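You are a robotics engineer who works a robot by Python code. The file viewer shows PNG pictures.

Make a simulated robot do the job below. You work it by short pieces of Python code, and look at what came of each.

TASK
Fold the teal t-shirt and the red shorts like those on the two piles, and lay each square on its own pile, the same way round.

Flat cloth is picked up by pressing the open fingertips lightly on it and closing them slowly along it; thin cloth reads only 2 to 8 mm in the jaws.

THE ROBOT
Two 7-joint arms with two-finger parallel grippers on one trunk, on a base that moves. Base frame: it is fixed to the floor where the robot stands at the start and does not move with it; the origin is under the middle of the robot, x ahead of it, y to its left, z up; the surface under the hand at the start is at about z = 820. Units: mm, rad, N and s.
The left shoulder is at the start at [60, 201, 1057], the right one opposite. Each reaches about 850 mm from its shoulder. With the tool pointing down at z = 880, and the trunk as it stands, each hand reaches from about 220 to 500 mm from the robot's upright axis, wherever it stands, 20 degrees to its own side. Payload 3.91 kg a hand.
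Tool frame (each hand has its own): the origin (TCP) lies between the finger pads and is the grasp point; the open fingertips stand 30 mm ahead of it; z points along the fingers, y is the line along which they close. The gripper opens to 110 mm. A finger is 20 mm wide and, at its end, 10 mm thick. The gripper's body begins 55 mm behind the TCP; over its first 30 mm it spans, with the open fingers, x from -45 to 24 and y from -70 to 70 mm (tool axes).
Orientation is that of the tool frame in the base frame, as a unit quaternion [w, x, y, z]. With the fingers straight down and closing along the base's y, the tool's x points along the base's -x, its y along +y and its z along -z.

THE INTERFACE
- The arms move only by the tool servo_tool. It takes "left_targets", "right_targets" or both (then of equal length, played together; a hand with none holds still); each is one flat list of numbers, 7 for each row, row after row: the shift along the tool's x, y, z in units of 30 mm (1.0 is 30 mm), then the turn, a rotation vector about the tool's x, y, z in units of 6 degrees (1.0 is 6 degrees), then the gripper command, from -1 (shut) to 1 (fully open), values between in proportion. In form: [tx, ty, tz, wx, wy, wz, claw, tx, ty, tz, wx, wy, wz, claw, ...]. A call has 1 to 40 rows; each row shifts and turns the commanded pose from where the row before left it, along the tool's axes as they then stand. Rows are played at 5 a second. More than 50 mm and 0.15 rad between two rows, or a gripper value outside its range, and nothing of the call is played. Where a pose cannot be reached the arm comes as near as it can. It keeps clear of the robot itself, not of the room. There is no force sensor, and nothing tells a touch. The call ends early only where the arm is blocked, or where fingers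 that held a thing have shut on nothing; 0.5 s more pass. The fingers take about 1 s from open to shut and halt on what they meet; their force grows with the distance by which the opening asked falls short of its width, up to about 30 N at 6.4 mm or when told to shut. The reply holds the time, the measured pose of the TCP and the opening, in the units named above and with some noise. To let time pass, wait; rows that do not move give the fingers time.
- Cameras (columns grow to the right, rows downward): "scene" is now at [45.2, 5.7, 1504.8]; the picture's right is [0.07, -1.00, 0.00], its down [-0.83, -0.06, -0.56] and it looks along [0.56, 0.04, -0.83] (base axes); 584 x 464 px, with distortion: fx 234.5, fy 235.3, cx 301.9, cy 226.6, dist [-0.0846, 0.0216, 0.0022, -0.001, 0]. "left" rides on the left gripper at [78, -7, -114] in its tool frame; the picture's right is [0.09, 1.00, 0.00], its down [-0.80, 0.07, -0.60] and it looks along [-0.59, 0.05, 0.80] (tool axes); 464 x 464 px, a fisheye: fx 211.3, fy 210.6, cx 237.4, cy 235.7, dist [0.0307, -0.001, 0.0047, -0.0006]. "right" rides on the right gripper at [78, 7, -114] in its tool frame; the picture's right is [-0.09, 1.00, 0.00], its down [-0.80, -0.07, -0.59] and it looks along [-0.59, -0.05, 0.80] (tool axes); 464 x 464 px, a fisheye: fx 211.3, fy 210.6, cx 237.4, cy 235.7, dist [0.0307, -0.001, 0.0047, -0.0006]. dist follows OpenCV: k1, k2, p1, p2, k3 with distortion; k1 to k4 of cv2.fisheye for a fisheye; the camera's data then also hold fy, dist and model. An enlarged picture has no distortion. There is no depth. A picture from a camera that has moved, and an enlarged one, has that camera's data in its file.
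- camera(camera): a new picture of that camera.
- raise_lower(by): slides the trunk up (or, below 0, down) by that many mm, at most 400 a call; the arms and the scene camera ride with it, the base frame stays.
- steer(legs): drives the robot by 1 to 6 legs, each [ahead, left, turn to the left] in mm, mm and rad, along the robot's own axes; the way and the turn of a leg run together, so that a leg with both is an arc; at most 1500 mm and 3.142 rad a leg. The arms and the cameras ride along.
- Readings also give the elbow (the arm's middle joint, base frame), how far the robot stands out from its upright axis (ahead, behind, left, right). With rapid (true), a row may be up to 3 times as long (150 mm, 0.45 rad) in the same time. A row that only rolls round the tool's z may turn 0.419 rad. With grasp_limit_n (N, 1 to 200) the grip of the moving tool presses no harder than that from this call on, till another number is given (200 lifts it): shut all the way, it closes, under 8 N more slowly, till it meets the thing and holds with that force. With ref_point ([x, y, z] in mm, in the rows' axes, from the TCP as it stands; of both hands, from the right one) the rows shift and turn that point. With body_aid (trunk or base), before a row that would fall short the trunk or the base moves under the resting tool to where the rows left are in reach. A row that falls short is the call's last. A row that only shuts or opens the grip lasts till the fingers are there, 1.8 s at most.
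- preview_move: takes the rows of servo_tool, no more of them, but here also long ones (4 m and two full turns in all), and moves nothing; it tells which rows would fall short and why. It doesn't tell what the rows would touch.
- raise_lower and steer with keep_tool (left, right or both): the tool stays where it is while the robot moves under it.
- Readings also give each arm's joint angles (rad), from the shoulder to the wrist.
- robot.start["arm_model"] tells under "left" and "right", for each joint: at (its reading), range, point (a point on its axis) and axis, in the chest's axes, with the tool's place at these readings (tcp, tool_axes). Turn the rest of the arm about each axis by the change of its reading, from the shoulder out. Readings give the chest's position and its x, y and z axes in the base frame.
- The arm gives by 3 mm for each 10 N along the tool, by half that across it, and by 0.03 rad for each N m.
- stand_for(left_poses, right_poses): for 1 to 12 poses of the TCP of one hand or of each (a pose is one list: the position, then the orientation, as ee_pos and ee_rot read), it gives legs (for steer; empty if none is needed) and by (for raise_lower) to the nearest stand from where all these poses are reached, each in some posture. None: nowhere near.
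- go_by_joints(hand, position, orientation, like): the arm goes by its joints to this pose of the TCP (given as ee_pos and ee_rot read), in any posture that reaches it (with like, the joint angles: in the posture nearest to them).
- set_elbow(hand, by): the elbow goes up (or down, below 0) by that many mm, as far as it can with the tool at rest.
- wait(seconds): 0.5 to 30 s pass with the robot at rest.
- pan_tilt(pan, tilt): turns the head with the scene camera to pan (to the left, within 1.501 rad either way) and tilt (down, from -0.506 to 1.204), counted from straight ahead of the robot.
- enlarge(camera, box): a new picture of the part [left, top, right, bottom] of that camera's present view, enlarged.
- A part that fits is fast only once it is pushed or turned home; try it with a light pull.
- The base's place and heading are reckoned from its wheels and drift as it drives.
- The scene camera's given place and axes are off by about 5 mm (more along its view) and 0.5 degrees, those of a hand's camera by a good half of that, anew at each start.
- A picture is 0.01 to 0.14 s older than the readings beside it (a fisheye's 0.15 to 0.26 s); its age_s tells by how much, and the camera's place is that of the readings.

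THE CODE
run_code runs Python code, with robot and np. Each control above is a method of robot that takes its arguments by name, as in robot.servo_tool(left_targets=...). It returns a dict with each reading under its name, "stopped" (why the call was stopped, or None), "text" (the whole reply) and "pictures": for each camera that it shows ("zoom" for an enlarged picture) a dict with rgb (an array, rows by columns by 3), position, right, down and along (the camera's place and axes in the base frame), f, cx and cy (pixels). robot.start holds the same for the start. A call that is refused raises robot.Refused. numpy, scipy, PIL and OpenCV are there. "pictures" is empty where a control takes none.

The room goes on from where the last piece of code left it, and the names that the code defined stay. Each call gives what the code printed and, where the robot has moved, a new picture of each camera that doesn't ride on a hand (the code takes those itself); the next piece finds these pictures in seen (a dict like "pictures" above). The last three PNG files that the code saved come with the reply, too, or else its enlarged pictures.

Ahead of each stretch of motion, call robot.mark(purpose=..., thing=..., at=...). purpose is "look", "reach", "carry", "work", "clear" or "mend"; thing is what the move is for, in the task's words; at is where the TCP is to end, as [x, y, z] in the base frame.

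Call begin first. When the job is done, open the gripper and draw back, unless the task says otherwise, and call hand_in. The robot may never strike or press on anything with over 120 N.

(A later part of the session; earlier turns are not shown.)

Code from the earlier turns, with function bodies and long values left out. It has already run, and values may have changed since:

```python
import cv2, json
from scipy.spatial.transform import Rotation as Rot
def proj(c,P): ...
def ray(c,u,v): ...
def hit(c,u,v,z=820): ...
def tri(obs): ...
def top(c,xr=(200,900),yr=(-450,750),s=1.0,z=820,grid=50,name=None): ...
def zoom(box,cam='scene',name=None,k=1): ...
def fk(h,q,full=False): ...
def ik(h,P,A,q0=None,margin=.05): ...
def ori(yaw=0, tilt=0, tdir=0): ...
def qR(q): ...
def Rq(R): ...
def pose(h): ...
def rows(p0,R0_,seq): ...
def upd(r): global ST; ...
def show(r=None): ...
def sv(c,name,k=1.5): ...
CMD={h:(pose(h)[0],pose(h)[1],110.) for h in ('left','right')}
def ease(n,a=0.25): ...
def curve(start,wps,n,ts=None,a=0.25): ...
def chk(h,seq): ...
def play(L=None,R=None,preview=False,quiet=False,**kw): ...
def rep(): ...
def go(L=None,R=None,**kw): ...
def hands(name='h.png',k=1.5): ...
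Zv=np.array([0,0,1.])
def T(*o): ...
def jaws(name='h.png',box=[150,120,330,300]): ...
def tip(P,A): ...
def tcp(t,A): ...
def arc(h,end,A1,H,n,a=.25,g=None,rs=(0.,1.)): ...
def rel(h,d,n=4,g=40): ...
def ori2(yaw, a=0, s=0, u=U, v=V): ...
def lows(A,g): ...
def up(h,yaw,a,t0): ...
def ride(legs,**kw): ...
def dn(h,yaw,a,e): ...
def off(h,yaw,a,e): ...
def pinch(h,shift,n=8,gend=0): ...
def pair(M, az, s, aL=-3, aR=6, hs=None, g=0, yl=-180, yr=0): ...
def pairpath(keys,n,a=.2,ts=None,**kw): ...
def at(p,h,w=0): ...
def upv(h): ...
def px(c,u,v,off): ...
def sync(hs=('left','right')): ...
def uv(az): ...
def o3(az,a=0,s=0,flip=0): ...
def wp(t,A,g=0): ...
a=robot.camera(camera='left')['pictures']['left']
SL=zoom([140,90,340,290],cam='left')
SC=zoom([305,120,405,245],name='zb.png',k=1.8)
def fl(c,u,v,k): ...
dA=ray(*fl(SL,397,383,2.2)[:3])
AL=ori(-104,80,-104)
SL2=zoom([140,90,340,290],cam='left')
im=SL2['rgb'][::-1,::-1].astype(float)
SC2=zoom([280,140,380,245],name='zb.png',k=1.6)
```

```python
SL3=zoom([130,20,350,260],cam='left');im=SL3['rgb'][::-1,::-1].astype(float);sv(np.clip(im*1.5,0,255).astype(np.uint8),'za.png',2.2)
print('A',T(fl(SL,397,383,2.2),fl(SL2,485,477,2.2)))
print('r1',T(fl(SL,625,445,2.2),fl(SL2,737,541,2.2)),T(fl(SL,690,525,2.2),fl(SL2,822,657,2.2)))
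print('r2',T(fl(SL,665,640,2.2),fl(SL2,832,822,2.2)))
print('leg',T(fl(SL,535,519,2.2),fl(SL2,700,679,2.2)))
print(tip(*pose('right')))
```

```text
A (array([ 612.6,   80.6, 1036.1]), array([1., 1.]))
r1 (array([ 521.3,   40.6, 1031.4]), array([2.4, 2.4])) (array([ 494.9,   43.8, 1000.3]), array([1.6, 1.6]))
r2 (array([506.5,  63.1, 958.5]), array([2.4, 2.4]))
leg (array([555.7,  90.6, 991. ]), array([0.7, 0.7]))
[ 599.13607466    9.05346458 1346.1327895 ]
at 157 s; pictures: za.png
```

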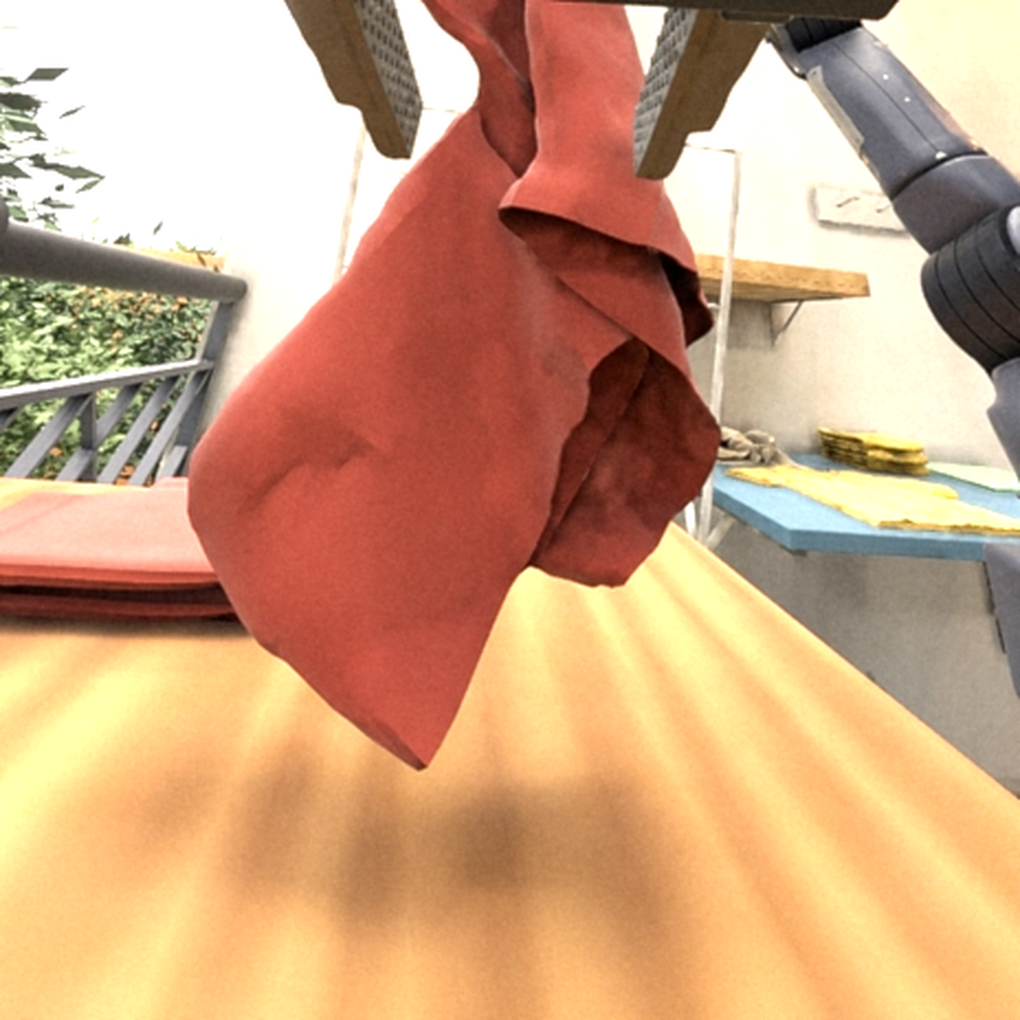

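```python
h0=tip(*pose('right'))
for n,p in (('low',T(fl(SL,320,935,2.2),fl(SL3,423,770,2.2))),('B',T(fl(SL,540,805,2.2),fl(SL3,620,586,2.2))),('left bulge',T(fl(SL,120,700,2.2),fl(SL3,188,495,2.2))),('notch',T(fl(SL,455,778,2.2),fl(SL3,530,566,2.2))),('crotch',T(fl(SL,416,280,2.2),fl(SL3,478,100,2.2))),('A',T(fl(SL,397,383,2.2),fl(SL3,500,210,2.2)))):
    q=proj(SC2,p[0])*1.6
    print(n,p,round(np.linalg.norm(p[0]-h0)),q.round())
```

```text
low (array([614.3,  59.1, 862.5]), array([1.3, 1.3])) 486 [477. 567.]
B (array([546.5,  52.5, 904. ]), array([2.8, 2.8])) 447 [510. 637.]
left bulge (array([715.7,  16.9, 918.3]), array([1.5, 1.5])) 443 [565. 335.]
notch (array([578.1,  37.9, 906. ]), array([1.4, 1.4])) 442 [539. 576.]
crotch (array([ 622. ,   23.3, 1104.7]), array([1.1, 1.1])) 243 [646. 165.]
A (array([ 612.2,   82.8, 1035.5]), array([1.1, 1.1])) 320 [465. 316.]
at 157 s; pictures: none, as the robot has not moved
```

```python
sync()
robot.mark(purpose='reach',thing='red shorts',at=[552,75,1050])
AL=ori(-120,80,-120)
Ls=curve(CMD['left'],[wp([590,140,1052],AL,56)],14)
Rs=curve(CMD['right'],[wp([600,10,1345],o3(144,0,-50))],14,a=.4)
go(Ls,Rs)
upd(robot.wait(seconds=2.0));show()
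SL4=zoom([140,90,340,290],cam='left');im=SL4['rgb'][::-1,::-1].astype(float);sv(np.clip(im*1.3,0,255).astype(np.uint8),'za.png',2.2)
SC4=zoom([280,140,390,255],name='zb.png',k=1.6)
```

```text
left 14 (np.float64(2.8), 0.025)
right 14 (np.float64(2.2), 0.102)
every row is in reach
t 160.2 stopped None chest z 1056.0
  left [ 604.   165.3 1058.2] err [-0.8 -0.3  1. ] rot [ 0.1 -0.1  0.2] w 55.8 q [0.59, 1.293, 1.307, 1.253, -0.124, 1.435, -1.501]
  right [ 586.3   -9.7 1364.8] err [-0.2 -1.1  0.5] rot [-0.1 -0.1  0.2] w 2.9 q [0.473, 0.267, 1.051, 1.065, -0.091, 1.349, -2.169]
t 162.6 stopped None base [105.0, 149.2, -0.055] chest [108.4, 148.1, 1056.0]
left [604.0, 165.3, 1058.2] [0.322, 0.663, 0.384, -0.555] w 55.8 q [0.59, 1.293, 1.307, 1.253, -0.124, 1.435, -1.501] el [457.0, 533.0, 1081.0]
right [586.2, -9.7, 1364.8] [-0.402, 0.862, -0.279, 0.131] w 2.9 q [0.473, 0.267, 1.051, 1.065, -0.091, 1.349, -2.169] el [227.0, -210.0, 1349.0]
at 163 s; pictures: scene, za.png, zb.png
```

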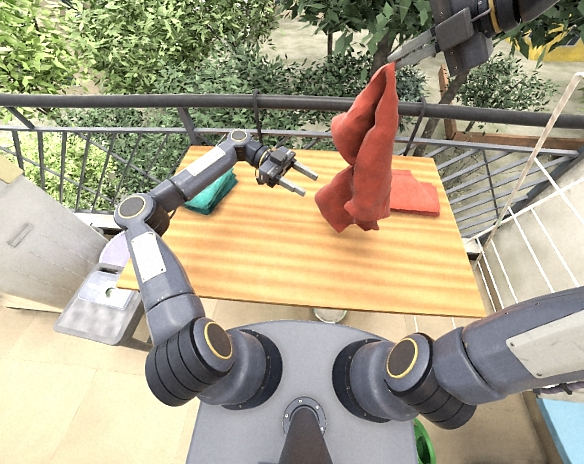

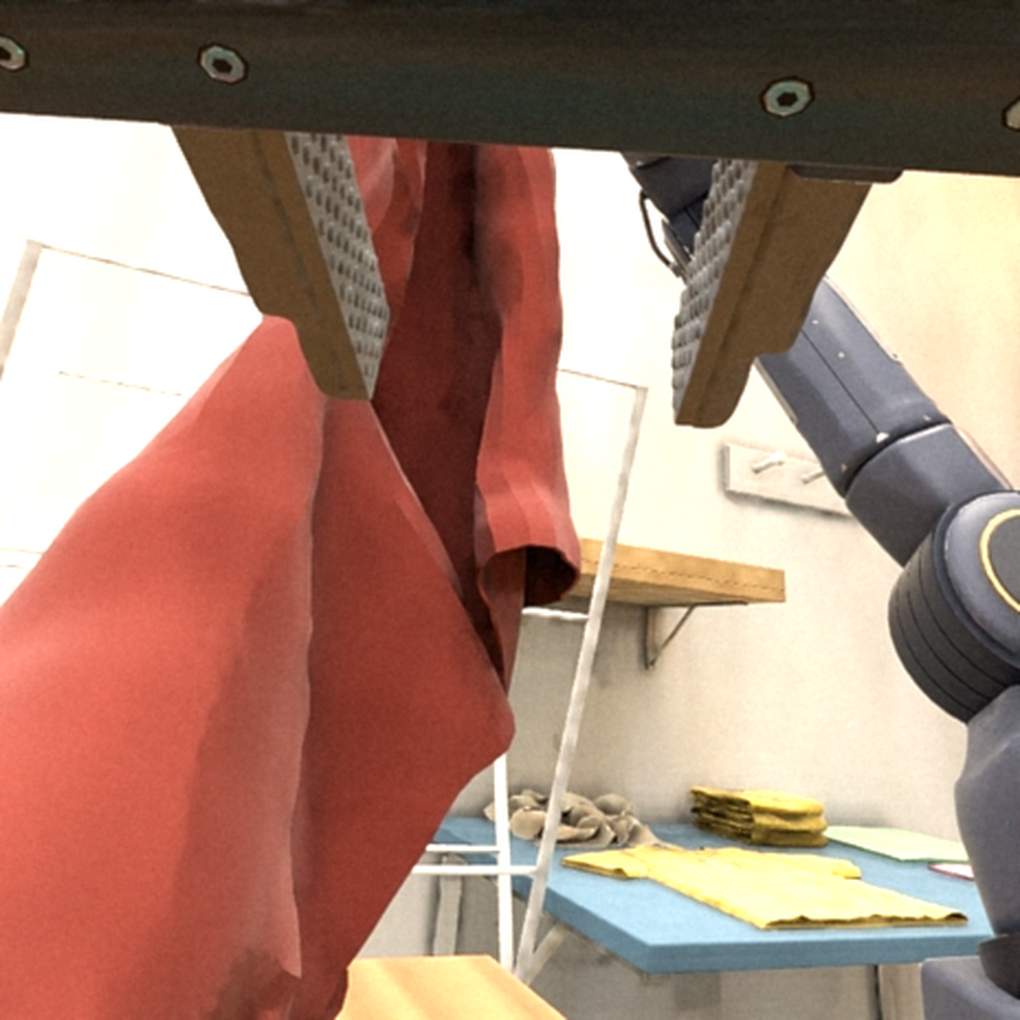

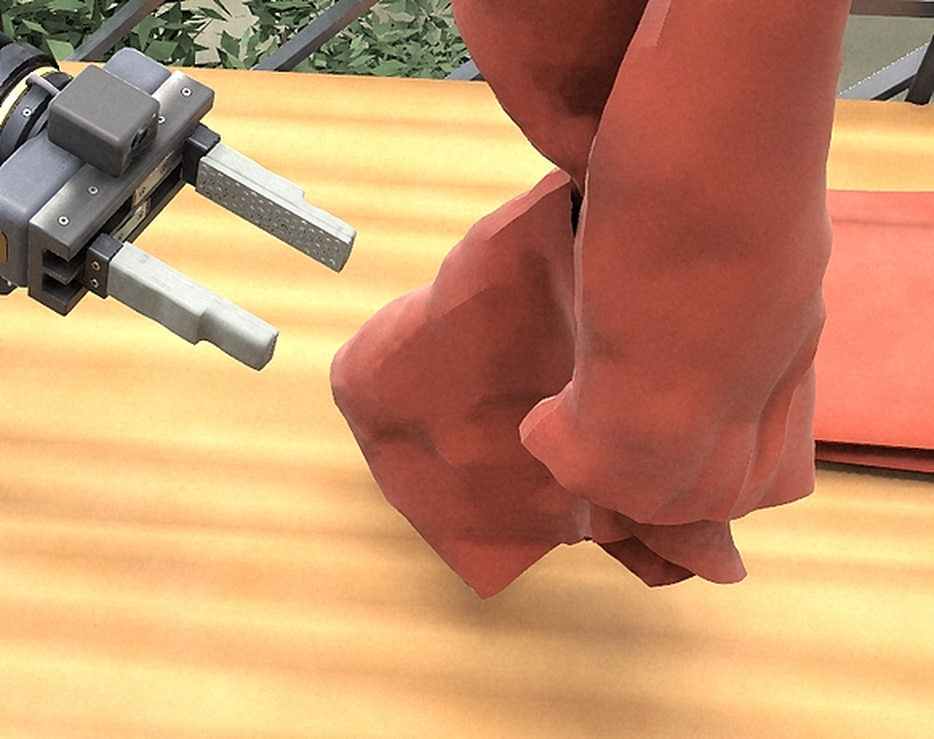

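```python
print(T(fl(SL4,490,555,2.2),(SC4,521,436,1.6)),T(fl(SL4,525,546,2.2),(SC4,530,452,1.6)),T(fl(SL4,478,480,2.2),(SC4,574,385,1.6)))
SL5=zoom([140,90,340,290],cam='left');SC5=zoom([280,140,390,255])
print(np.abs(SL5['rgb'].astype(float)-SL4['rgb']).mean(),np.abs(SC5['rgb'].astype(float)-SC4['rgb']).mean())
sv(np.hstack([SL4['rgb'][::-1,::-1],SL5['rgb'][::-1,::-1]]),'za.png',1.3)
```

```text
(array([ 542.8,   46.8, 1027.5]), array([3.9, 3.9])) (array([ 530.6,   44.8, 1032. ]), array([3.7, 3.7])) (array([ 544.4,   30.5, 1053.4]), array([0.6, 0.6]))
1.9357489224137931 2.3813872580995867
at 163 s; pictures: za.png
```

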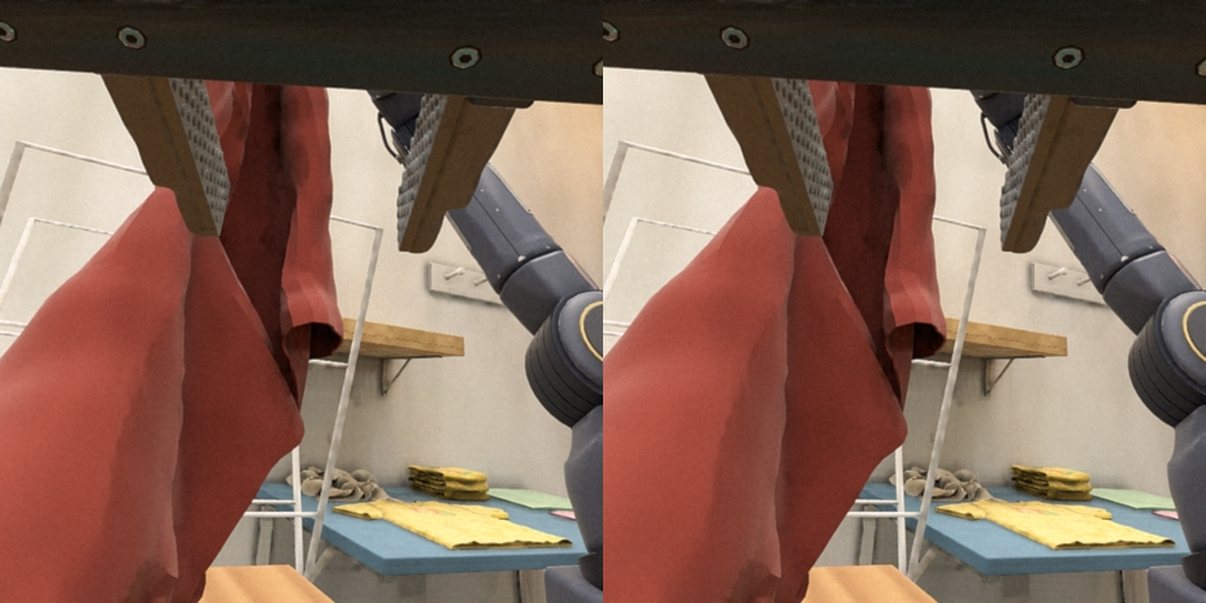

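```python
robot.mark(purpose='reach',thing='red shorts',at=tcp([523,27,1041],AL).tolist())
go(curve(CMD['left'],[wp([550,75,1047],AL,42),wp([524,29,1041],AL,42)],11,a=.35),None)
SL5=zoom([160,120,320,280],cam='left');im=SL5['rgb'][::-1,::-1].astype(float);sv(np.clip(im*1.3,0,255).astype(np.uint8),'za.png',1.8)
SC5=zoom([315,160,385,235],name='zb.png',k=1.5)
```

```text
left 11 (np.float64(15.7), 0.0)
every row is in reach
t 166.1 stopped None chest z 1056.6
  left [ 539.    54.6 1046.9] err [0.2 0.  0.7] rot [ 0.2  0.1 -0.4] w 42.7 q [0.471, 1.347, 1.281, 1.492, -0.159, 1.082, -1.445]
  right [ 585.8  -10.1 1364.8] err [-0.7 -1.5  0.5] rot [-0.  -0.1  0.1] w 2.9 q [0.476, 0.265, 1.051, 1.068, -0.089, 1.347, -2.171]
at 168 s; pictures: scene, za.png, zb.png
```

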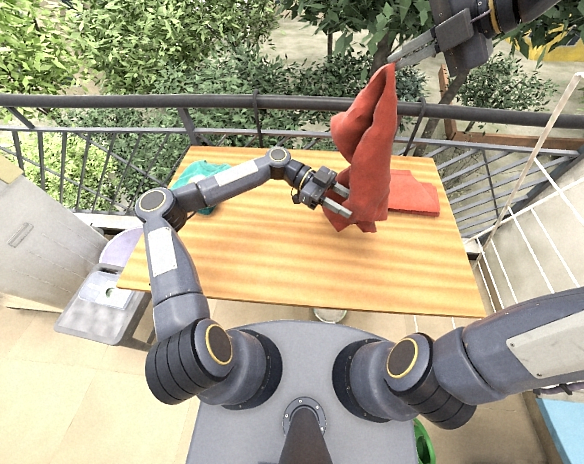

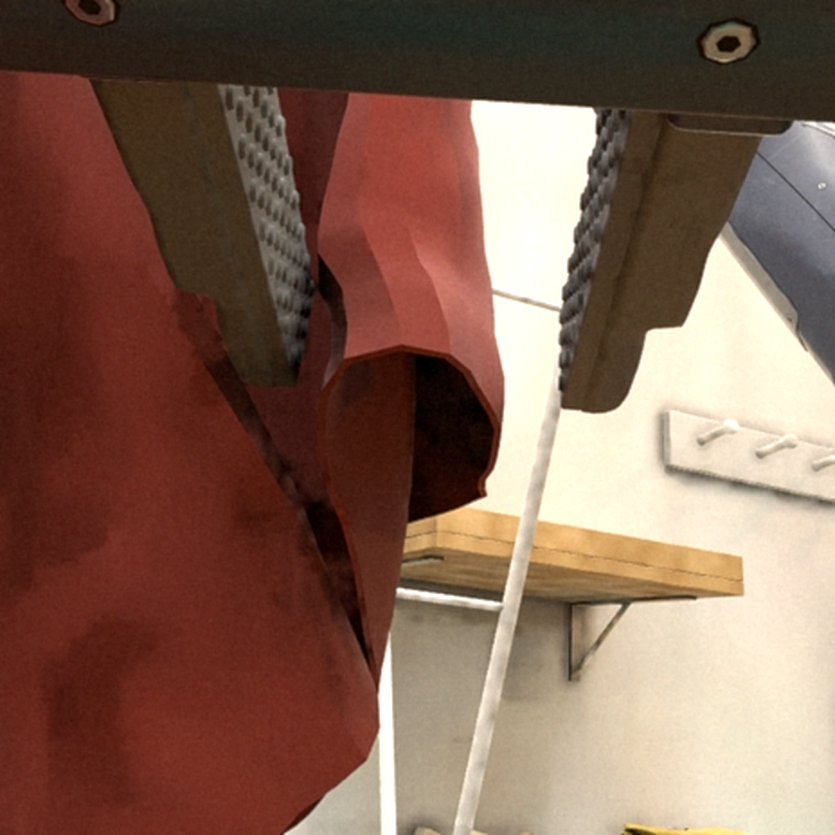

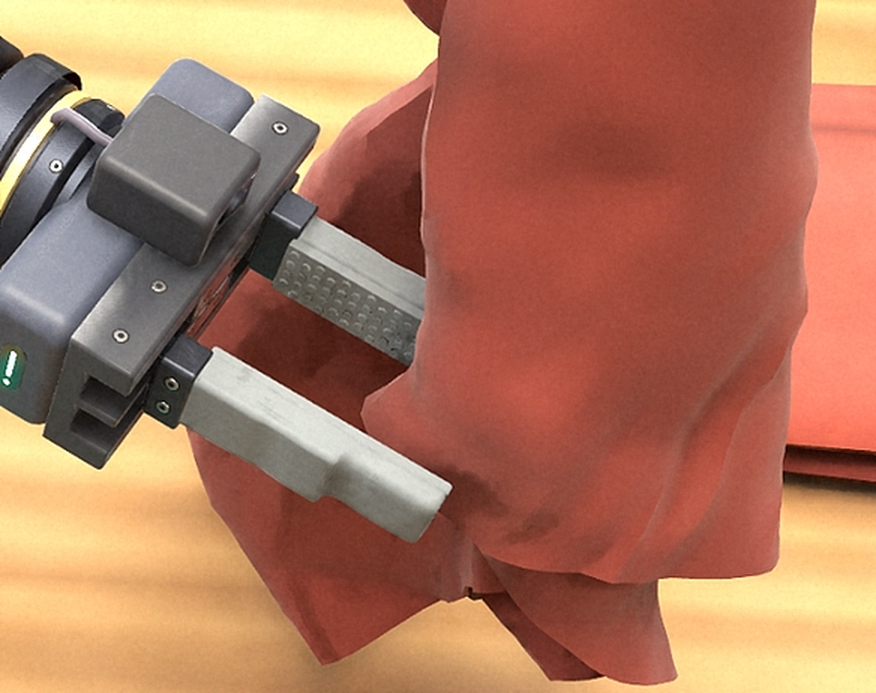

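```python
robot.mark(purpose='work',thing='red shorts',at=CMD['left'][0].tolist())
play(pinch('left',AL[:,2]*5-Zv*1,n=4),None)
SL5=zoom([160,120,320,280],cam='left');im=SL5['rgb'][::-1,::-1].astype(float);sv(np.clip(im*1.3,0,255).astype(np.uint8),'za.png',1.5)
SC5=zoom([315,160,385,235],name='zb.png',k=1.2)
```

```text
t 169.9 stopped None chest z 1056.6
  left [ 535.9   50.2 1044.5] err [-0.4 -0.1  0.2] rot [-0.3 -0.3 -0.3] w 3.1 q [0.468, 1.354, 1.279, 1.503, -0.162, 1.065, -1.454]
  right [ 585.8  -10.1 1364.8] err [-0.7 -1.5  0.5] rot [-0.  -0.1  0.1] w 2.9 q [0.476, 0.265, 1.051, 1.068, -0.089, 1.347, -2.171]
at 170 s; pictures: scene, za.png, zb.png
```

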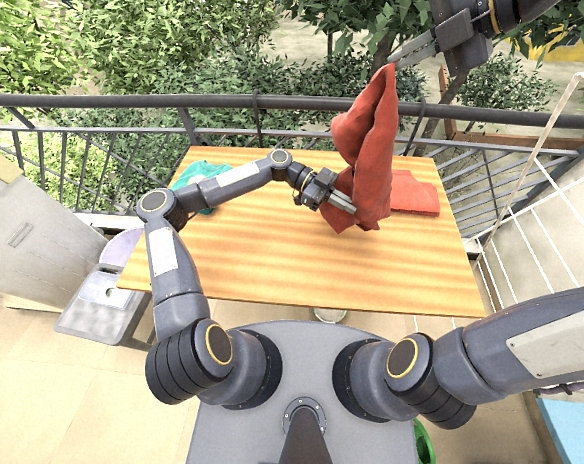

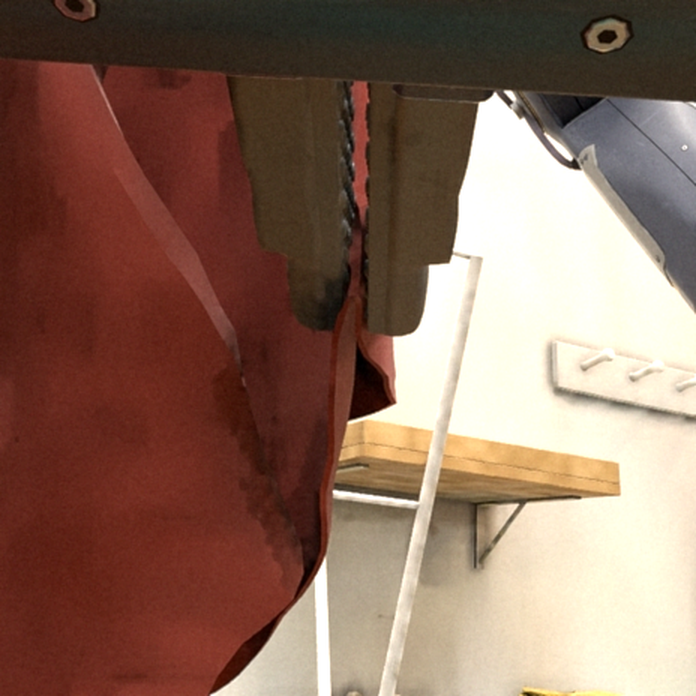

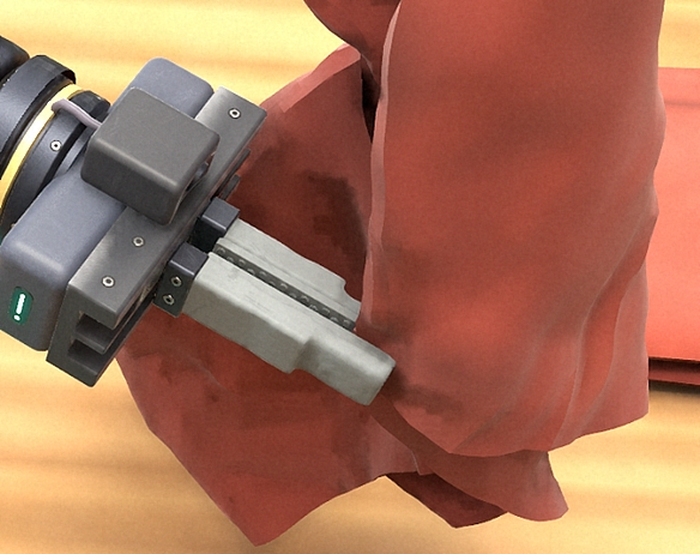

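```python
def o4(az,tilt,roll): return ori(az,tilt,az)@Rot.from_euler('z',roll,degrees=True).as_matrix()
robot.mark(purpose='work',thing='red shorts',at=[580,215,1340])
Ls=curve(CMD['left'],[wp([540,100,1130],o4(-110,78,-50)),wp([565,170,1240],o4(-100,70,-110)),wp([580,190,1325],o4(-94,58,-180))],28,ts=[0,.3,.62,1],a=.12)
Rs=curve(CMD['right'],[wp([622,-30,1315],o3(132,0,-50)),wp([640,-50,1230],o3(115,0,-48)),wp([630,-10,1150],o3(100,0,-45))],28,ts=[0,.3,.62,1],a=.12)
print([int(np.linalg.norm(tip(*l[:2])-tip(*r[:2]))) for l,r in zip(Ls,Rs)])
Rs+=rel('right',[0,0,0],n=1,g=0)[:0]
if go(Ls,Rs):
    robot.mark(purpose='clear',thing='red shorts',at=[570,-110,1130])
    P,A,_=CMD['right']
    go(None,[(P,A,50)]+curve((P,A,50),[wp([580,-95,1115],o3(100,0,-45),50)],6))
upd(robot.wait(seconds=1.5));show()
SC5=zoom([200,40,400,260],name='zb.png',k=1.7);hands();
```

```text
[312, 306, 296, 286, 275, 265, 256, 247, 239, 231, 225, 220, 218, 219, 223, 227, 232, 236, 240, 244, 249, 253, 257, 261, 264, 267, 269, 270]
left 28 (np.float64(18.3), 0.136)
right 28 (np.float64(12.2), 0.036)
every row is in reach
t 176.5 stopped None chest z 1056.6
  left [ 581.1  216.8 1340.7] err [-0.7  1.4 -0.2] rot [-0.5 -0.3  0. ] w 3.1 q [0.23, 0.396, 0.681, 0.991, 0.375, 1.578, 1.983]
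  right [ 607.9  -14.6 1171.9] err [-1.2 -0.9  0.7] rot [ 0.2 -0.1  0.2] w 2.9 q [0.342, 0.136, 0.787, 1.805, -0.777, 0.682, -1.058]
right 7 (np.float64(21.1), 0.0)
every row is in reach
t 179.7 stopped None chest z 1056.6
  left [ 581.5  216.7 1341. ] err [-0.3  1.3  0.1] rot [-0.3 -0.3 -0. ] w 3.1 q [0.229, 0.4, 0.679, 0.986, 0.372, 1.581, 1.984]
  right [ 558.1  -99.8 1137. ] err [-1.  -1.1  0.8] rot [ 0.  -0.2 -0.1] w 49.6 q [0.513, -0.112, 0.562, 2.009, -0.178, 0.473, -1.742]
t 181.6 stopped None base [105.0, 149.2, -0.055] chest [107.6, 148.2, 1056.6]
left [581.4, 216.8, 1341.0] [-0.355, -0.594, 0.64, -0.333] w 3.1 q [0.229, 0.398, 0.679, 0.986, 0.372, 1.581, 1.984] el [311.0, 474.0, 1339.0]
right [558.1, -99.6, 1137.0] [-0.293, 0.707, -0.594, 0.246] w 49.6 q [0.515, -0.11, 0.564, 2.009, -0.183, 0.475, -1.737] el [118.0, -152.0, 1379.0]
at 184 s; pictures: scene, zb.png, h.png
```

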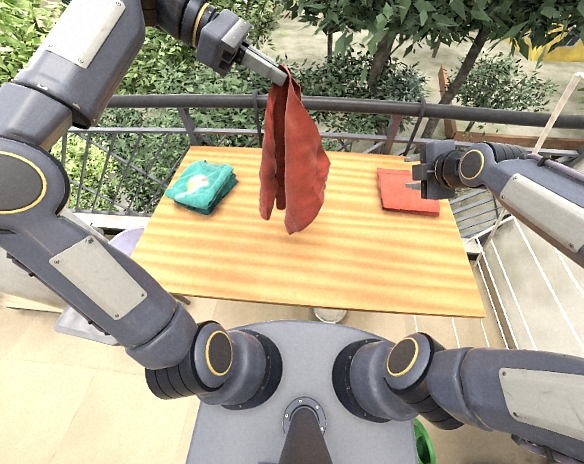

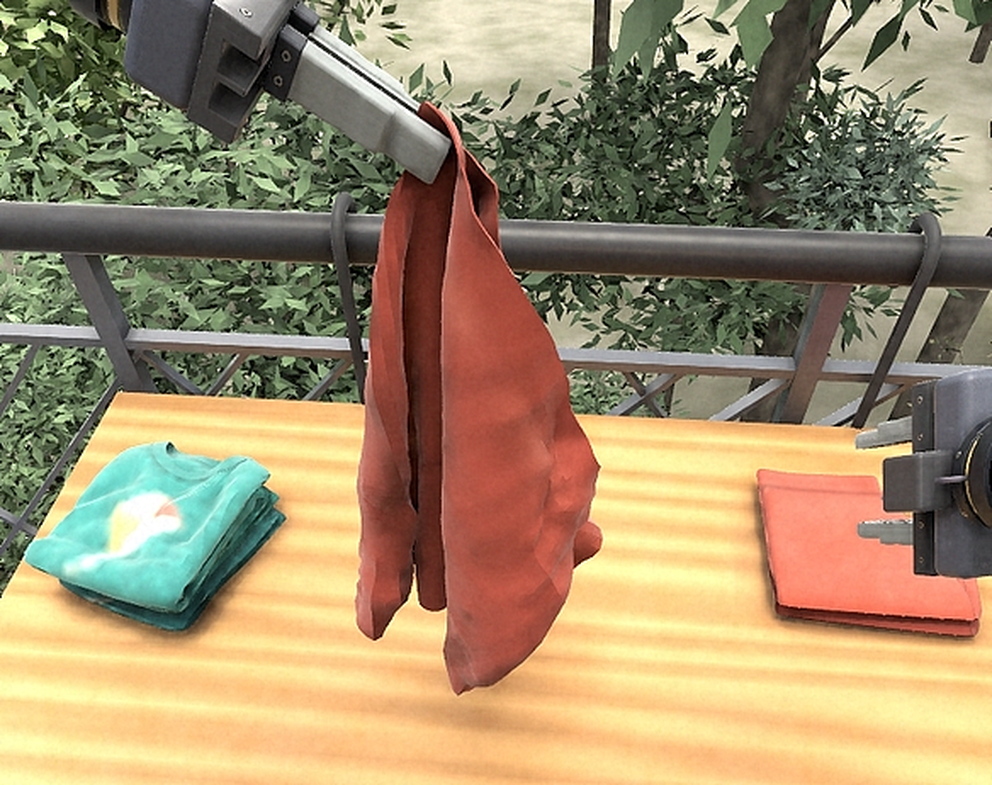

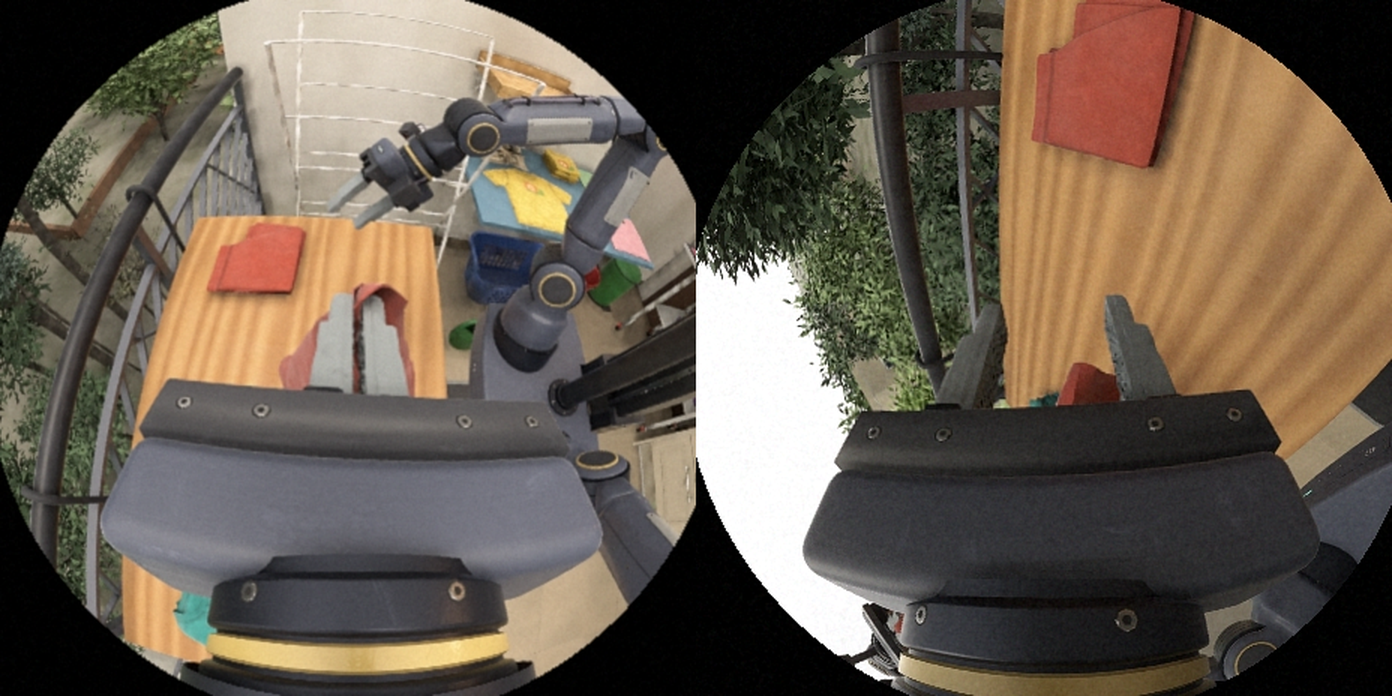

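```python
s1=zoom([250,55,335,150]);s2=zoom([250,150,340,245])
sv(np.clip((s1['rgb'].astype(float)-15)*1.25,0,255).astype(np.uint8),'za.png',1.7);sv(np.clip((s2['rgb'].astype(float)-15)*1.25,0,255).astype(np.uint8),'zb.png',1.7)
l1=zoom([170,170,300,280],cam='left',name='zc.png',k=1.7)
for u,v in ((458,693),(372,638),(598,467),(600,540)):
    d=ray(SC5,u/1.7,v/1.7);print([(SC5['position']+d*(x-SC5['position'][0])/d[0]).round() for x in (480,520,560,600,640)])
```

```text
[array([480., 192., 988.]), array([520., 197., 925.]), array([560., 202., 863.]), array([600., 207., 800.]), array([640., 212., 737.])]
[array([ 480.,  250., 1058.]), array([ 520.,  262., 1004.]), array([560., 274., 950.]), array([600., 286., 895.]), array([640., 298., 841.])]
[array([ 480.,  107., 1216.]), array([ 520.,  102., 1181.]), array([ 560.,   96., 1146.]), array([ 600.,   91., 1110.]), array([ 640.,   85., 1075.])]
[array([ 480.,  100., 1160.]), array([ 520.,   94., 1118.]), array([ 560.,   88., 1076.]), array([ 600.,   81., 1034.]), array([640.,  75., 992.])]
at 189 s; pictures: za.png, zb.png, zc.png
```

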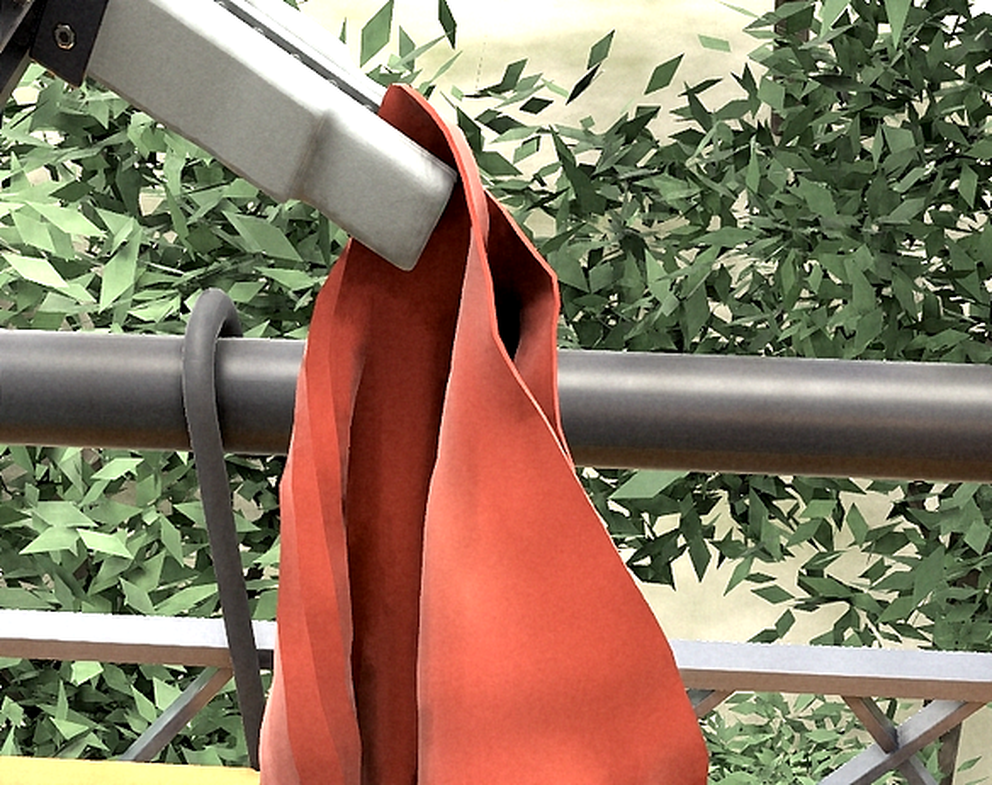

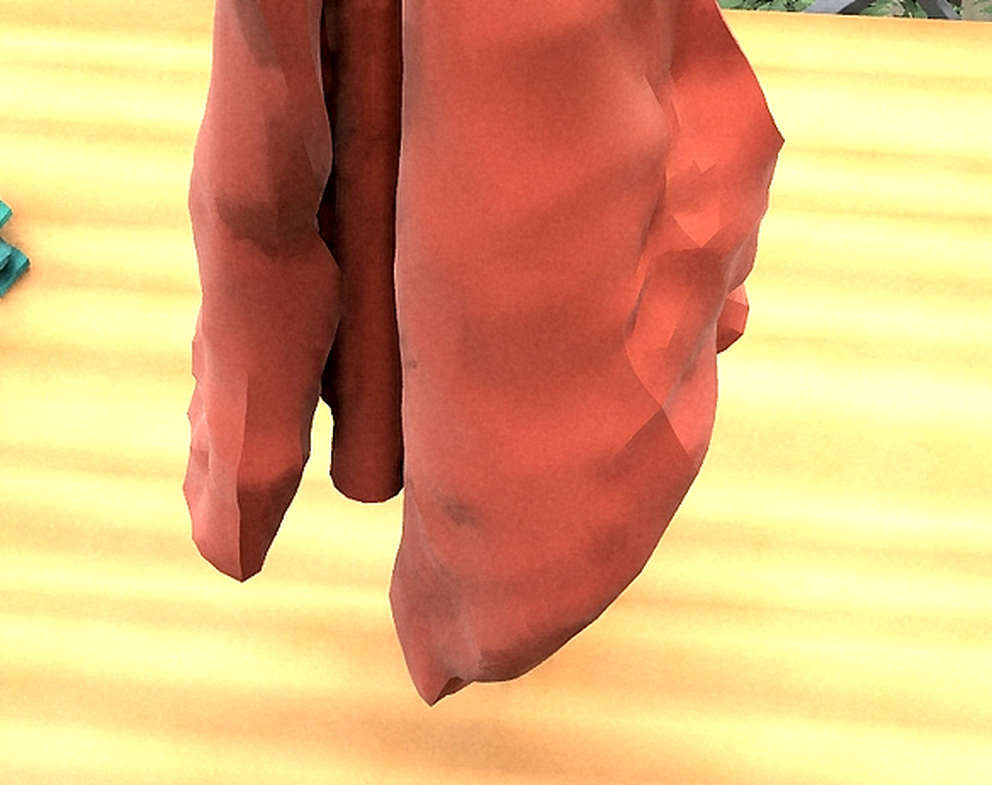

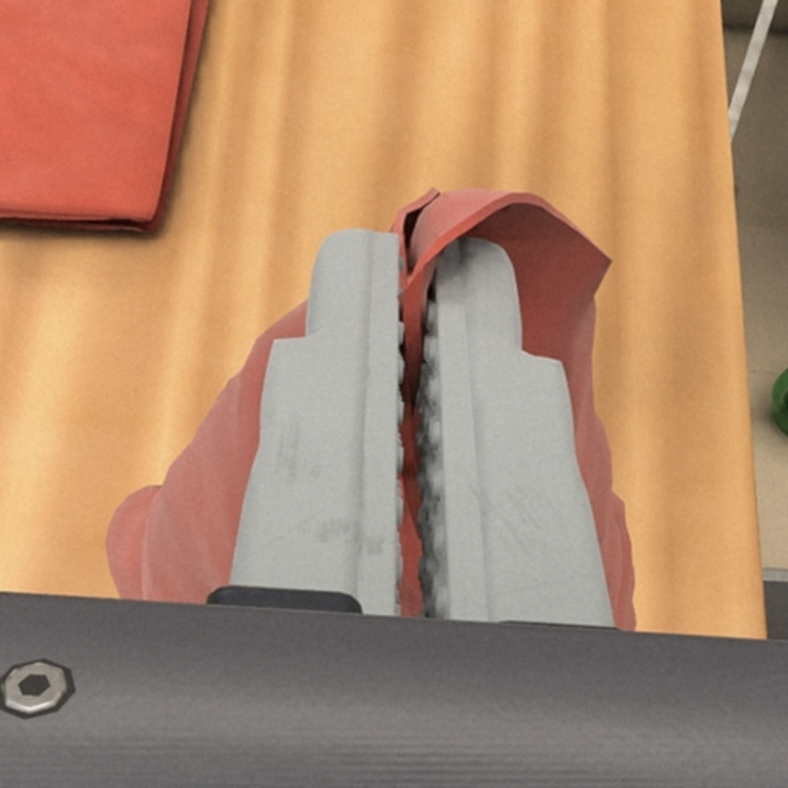

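```python
sync()
robot.mark(purpose='reach',thing='red shorts',at=[610,50,1040])
AR=o4(84,80,0)
go(None,curve(CMD['right'],[wp([600,-50,1040],AR,50)],14));show()
SR=zoom([140,60,340,290],cam='right');im=SR['rgb'][::-1,::-1].astype(float);sv(np.clip(im*1.2,0,255).astype(np.uint8),'za.png',2.2)
SC6=zoom([280,140,360,225],name='zb.png',k=1.6)
```

```text
right 14 (np.float64(8.8), 0.13)
every row is in reach
t 193.1 stopped None chest z 1056.5
  left [ 581.5  216.2 1341.1] err [-0.8 -0.9  0.6] rot [0. 0. 0.] w 3.1 q [0.229, 0.396, 0.681, 0.988, 0.374, 1.58, 1.984]
  right [ 596.9  -79.3 1045.4] err [-0.   0.1  0.2] rot [-0.1 -0.2  0.2] w 49.6 q [0.721, 0.712, 0.496, 1.503, 0.709, 1.361, -2.114]
t 193.1 stopped None base [105.0, 149.2, -0.055] chest [108.2, 147.8, 1056.5]
left [581.5, 216.2, 1341.1] [-0.355, -0.594, 0.64, -0.333] w 3.1 q [0.229, 0.396, 0.681, 0.988, 0.374, 1.58, 1.984] el [310.0, 474.0, 1340.0]
right [596.9, -79.3, 1045.4] [0.478, -0.515, 0.568, 0.43] w 49.6 q [0.721, 0.712, 0.496, 1.503, 0.709, 1.361, -2.114] el [309.0, -289.0, 1247.0]
at 193 s; pictures: scene, za.png, zb.png
```

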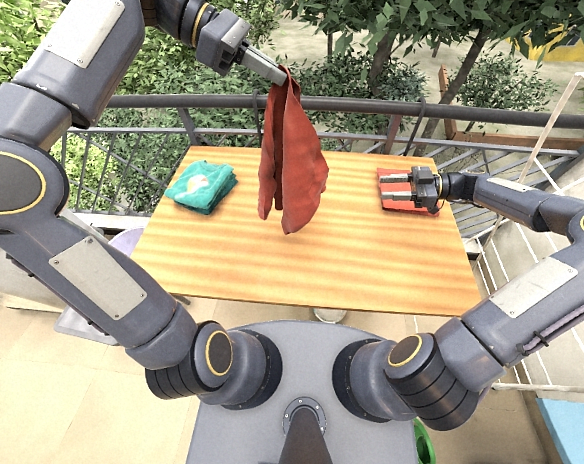

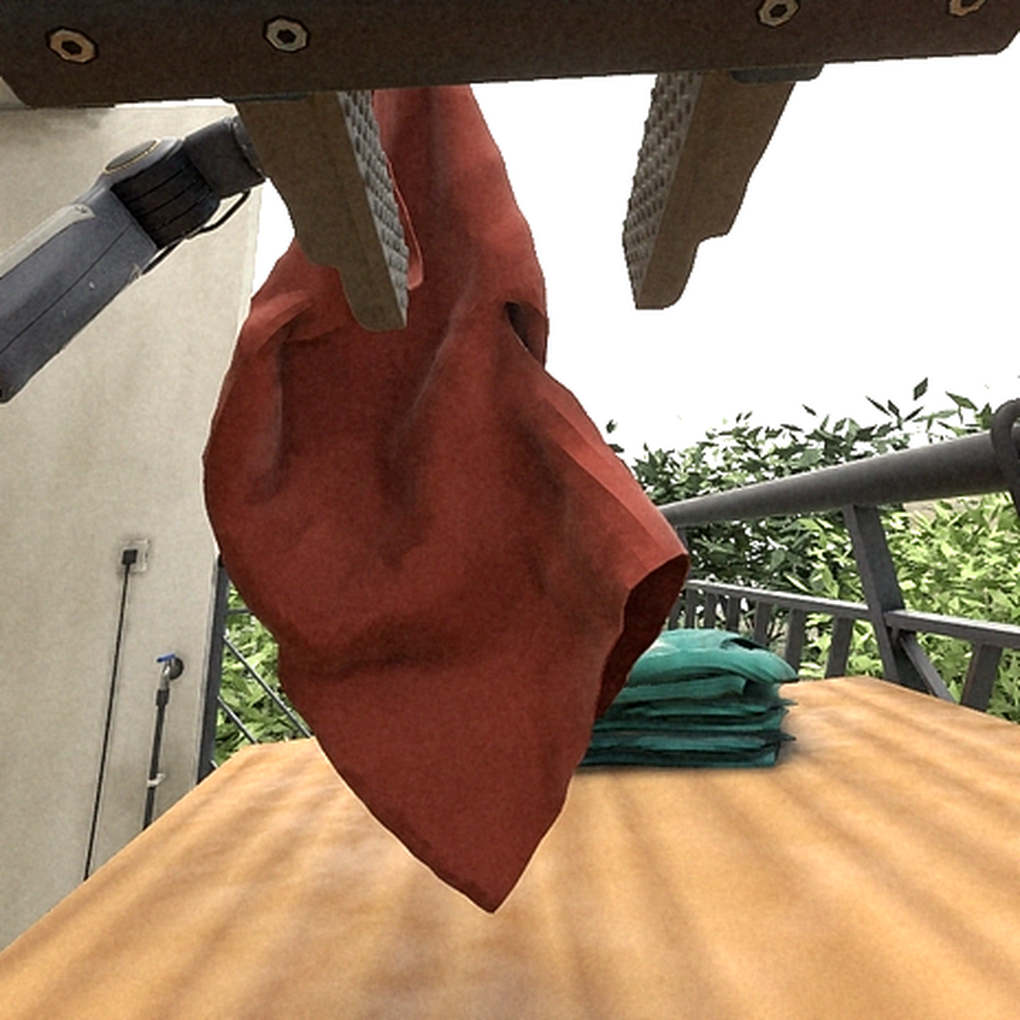

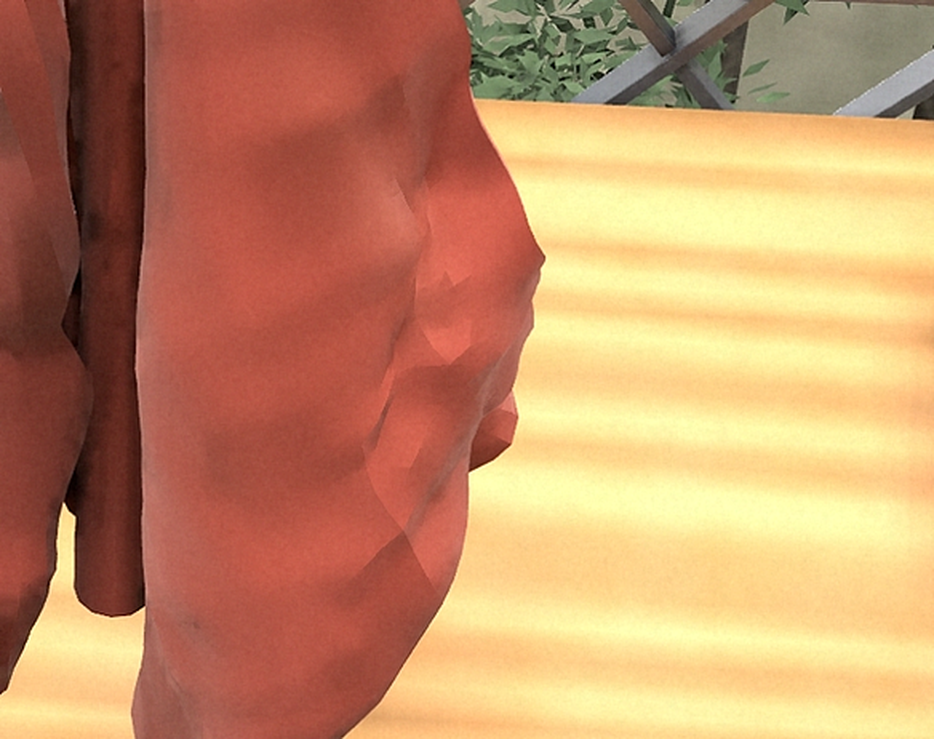

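```python
print('B',T(fl(SR,420,283,2.2),(SC6,545,258,1.6)))
print('inner',T(fl(SR,688,556,2.2),(SC6,516,425,1.6)))
print('hip',T(fl(SR,250,300,2.2),(SC6,455,362,1.6)),T(fl(SR,205,460,2.2),(SC6,405,532,1.6)))
print('low',T(fl(SR,495,912,2.2),(SC5,458,693,1.7)))
SR2=zoom([215,170,315,265],cam='right');im=SR2['rgb'][::-1,::-1].astype(float);sv(np.clip(im*1.4,0,255).astype(np.uint8),'za.png',1.8)
print(tip(*pose('left')))
```

```text
B (array([ 581.9,   95.7, 1104.3]), array([10.4, 10.4]))
inner (array([667.2,  84.4, 972.6]), array([8.6, 8.6]))
hip (array([ 511.3,  122.4, 1116.4]), array([21.9, 21.9])) (array([ 504.7,  127.5, 1048.2]), array([27.5, 27.5]))
low (array([590.9, 206.8, 838.3]), array([13.1, 13.1]))
[ 579.73497273  190.74405363 1325.32408566]
at 193 s; pictures: za.png
```

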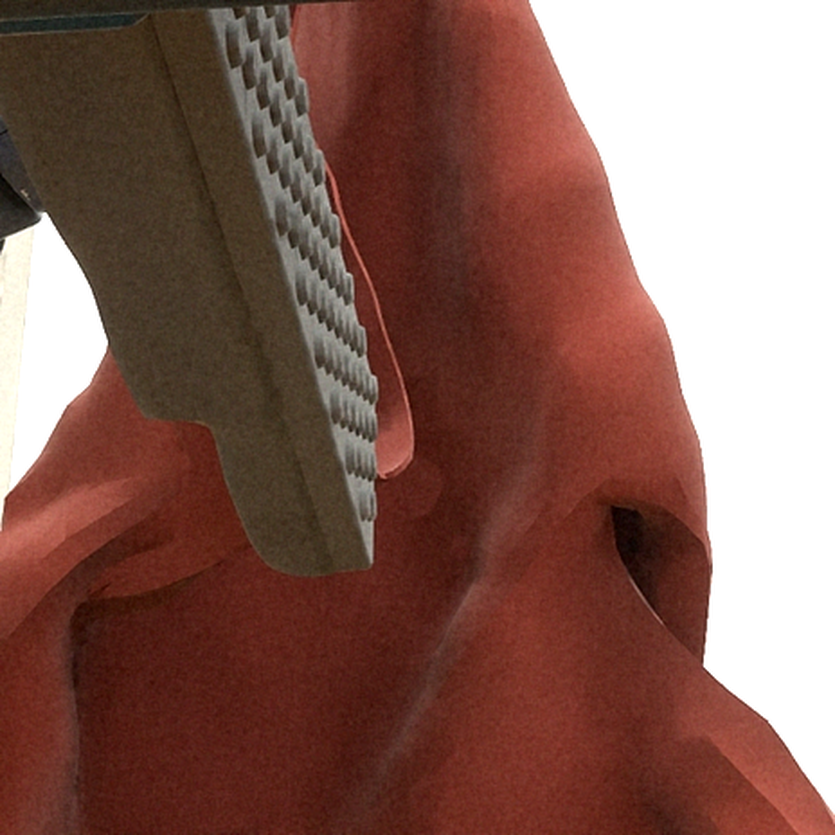

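```python
SC6=zoom([280,130,360,215]);SR2=zoom([215,170,315,265],cam='right')
im=np.ascontiguousarray(SC6['rgb']).copy()
def epi(im,c2,c1,u,v,ts,col=(255,255,0)):
    d=ray(c1,u,v);pts=np.array([c1['position']+d*t for t in ts]);q=proj(c2,pts)
    for p,w in zip(pts,q):
        cv2.circle(im,(int(w[0]),int(w[1])),2,col,-1);print(p.round(),end=' ')
    print()
epi(im,SC6,*fl(SR2,390,476,1.8)[:3],range(260,380,10))
epi(im,SC6,*fl(SR2,78,600,1.8)[:3],range(260,380,10),(0,0,255))
sv(im,'zb.png',1.6);im=SR2['rgb'][::-1,::-1].astype(float);sv(np.clip(im*1.4,0,255).astype(np.uint8),'za.png',1.8)
```

```text
[ 573.   42. 1074.] [ 573.   51. 1078.] [ 573.   60. 1081.] [ 572.   70. 1084.] [ 572.   79. 1088.] [ 572.   89. 1091.] [ 572.   98. 1094.] [ 572.  108. 1098.] [ 572.  117. 1101.] [ 571.  126. 1104.] [ 571.  136. 1108.] [ 571.  145. 1111.] 
[ 528.   42. 1058.] [ 526.   51. 1060.] [ 524.   61. 1063.] [ 522.   70. 1066.] [ 520.   80. 1068.] [ 518.   89. 1071.] [ 516.   99. 1074.] [ 514.  108. 1076.] [ 513.  118. 1079.] [ 511.  127. 1082.] [ 509.  136. 1084.] [ 507.  146. 1087.]
at 193 s; pictures: zb.png, za.png
```

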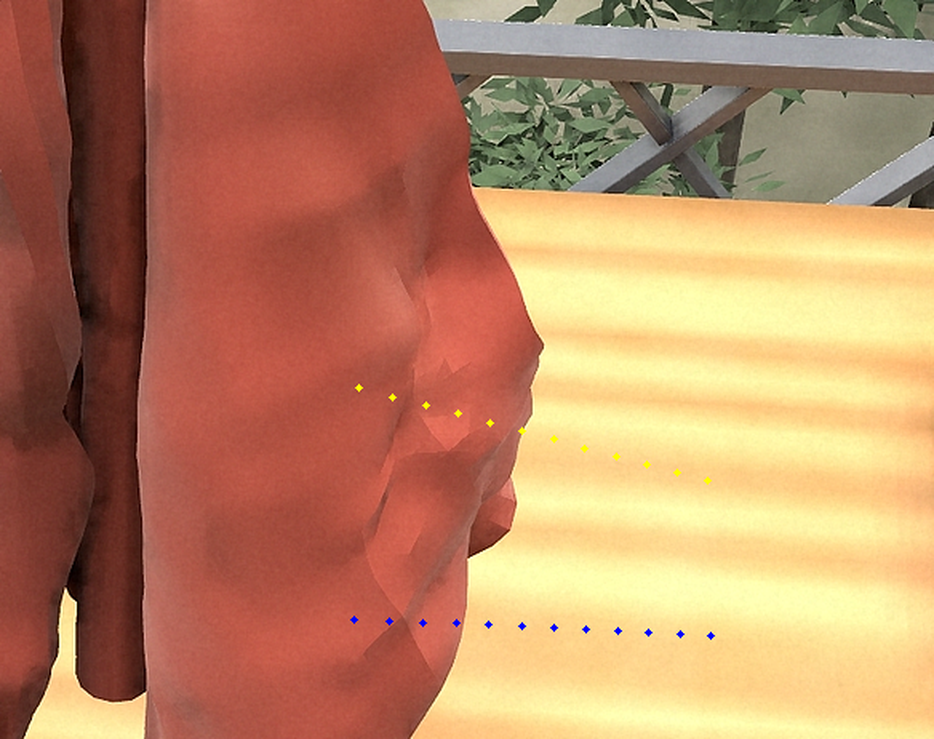

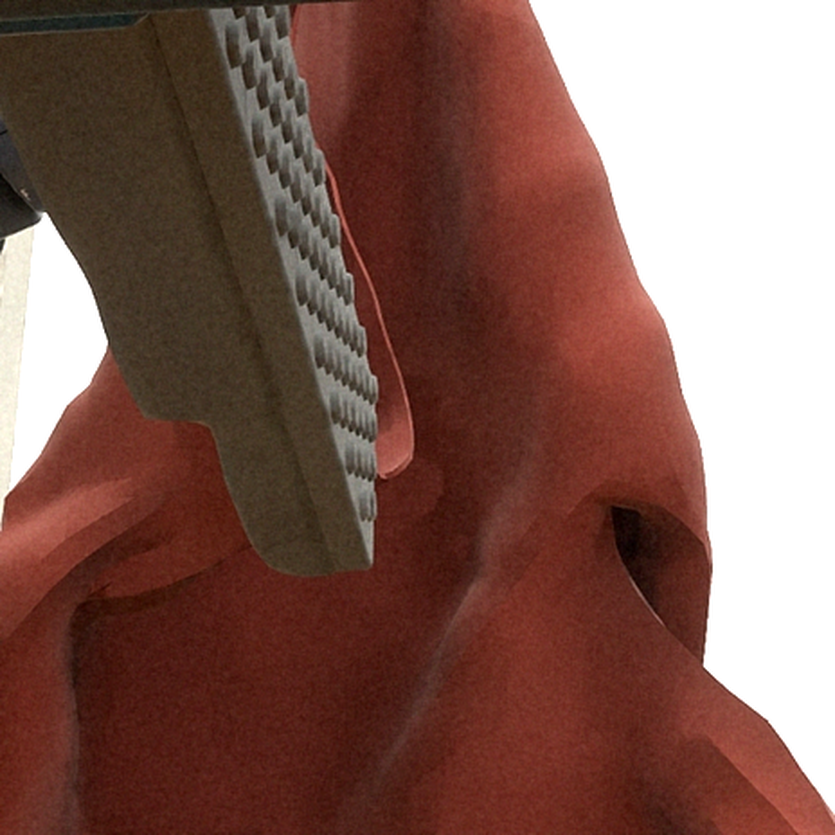

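```python
AR=o4(112,84,0);fR=AR[:,2]
robot.mark(purpose='reach',thing='red shorts',at=tcp([560,122,1106],AR).tolist())
go(None,curve(CMD['right'],[wp(np.array([570,101,1104])-fR*45,AR,54)],10));show()
SR3=zoom([160,110,340,290],cam='right');im=SR3['rgb'][::-1,::-1].astype(float);sv(np.clip(im*1.4,0,255).astype(np.uint8),'za.png',2)
SC7=zoom([290,130,380,215],name='zb.png',k=1.6)
```

```text
right 10 (np.float64(15.8), 0.06)
every row is in reach
t 195.7 stopped None chest z 1056.5
  left [ 581.5  216.6 1341.1] err [-0.8 -0.5  0.6] rot [0. 0. 0.] w 3.1 q [0.229, 0.394, 0.681, 0.99, 0.374, 1.58, 1.984]
  right [ 597.5   32.5 1111.8] err [-0.4  0.7 -0. ] rot [-0.2 -0.2 -0.2] w 52.7 q [0.398, 0.867, 0.586, 1.23, 0.6, 1.641, -1.887]
t 195.7 stopped None base [105.0, 149.2, -0.055] chest [108.5, 148.0, 1056.5]
left [581.5, 216.6, 1341.1] [-0.355, -0.594, 0.64, -0.333] w 3.1 q [0.229, 0.394, 0.681, 0.99, 0.374, 1.58, 1.984] el [310.0, 474.0, 1340.0]
right [597.5, 32.5, 1111.8] [-0.375, 0.617, -0.417, -0.553] w 52.7 q [0.398, 0.867, 0.586, 1.23, 0.6, 1.641, -1.887] el [384.0, -237.0, 1228.0]
at 196 s; pictures: scene, za.png, zb.png
```

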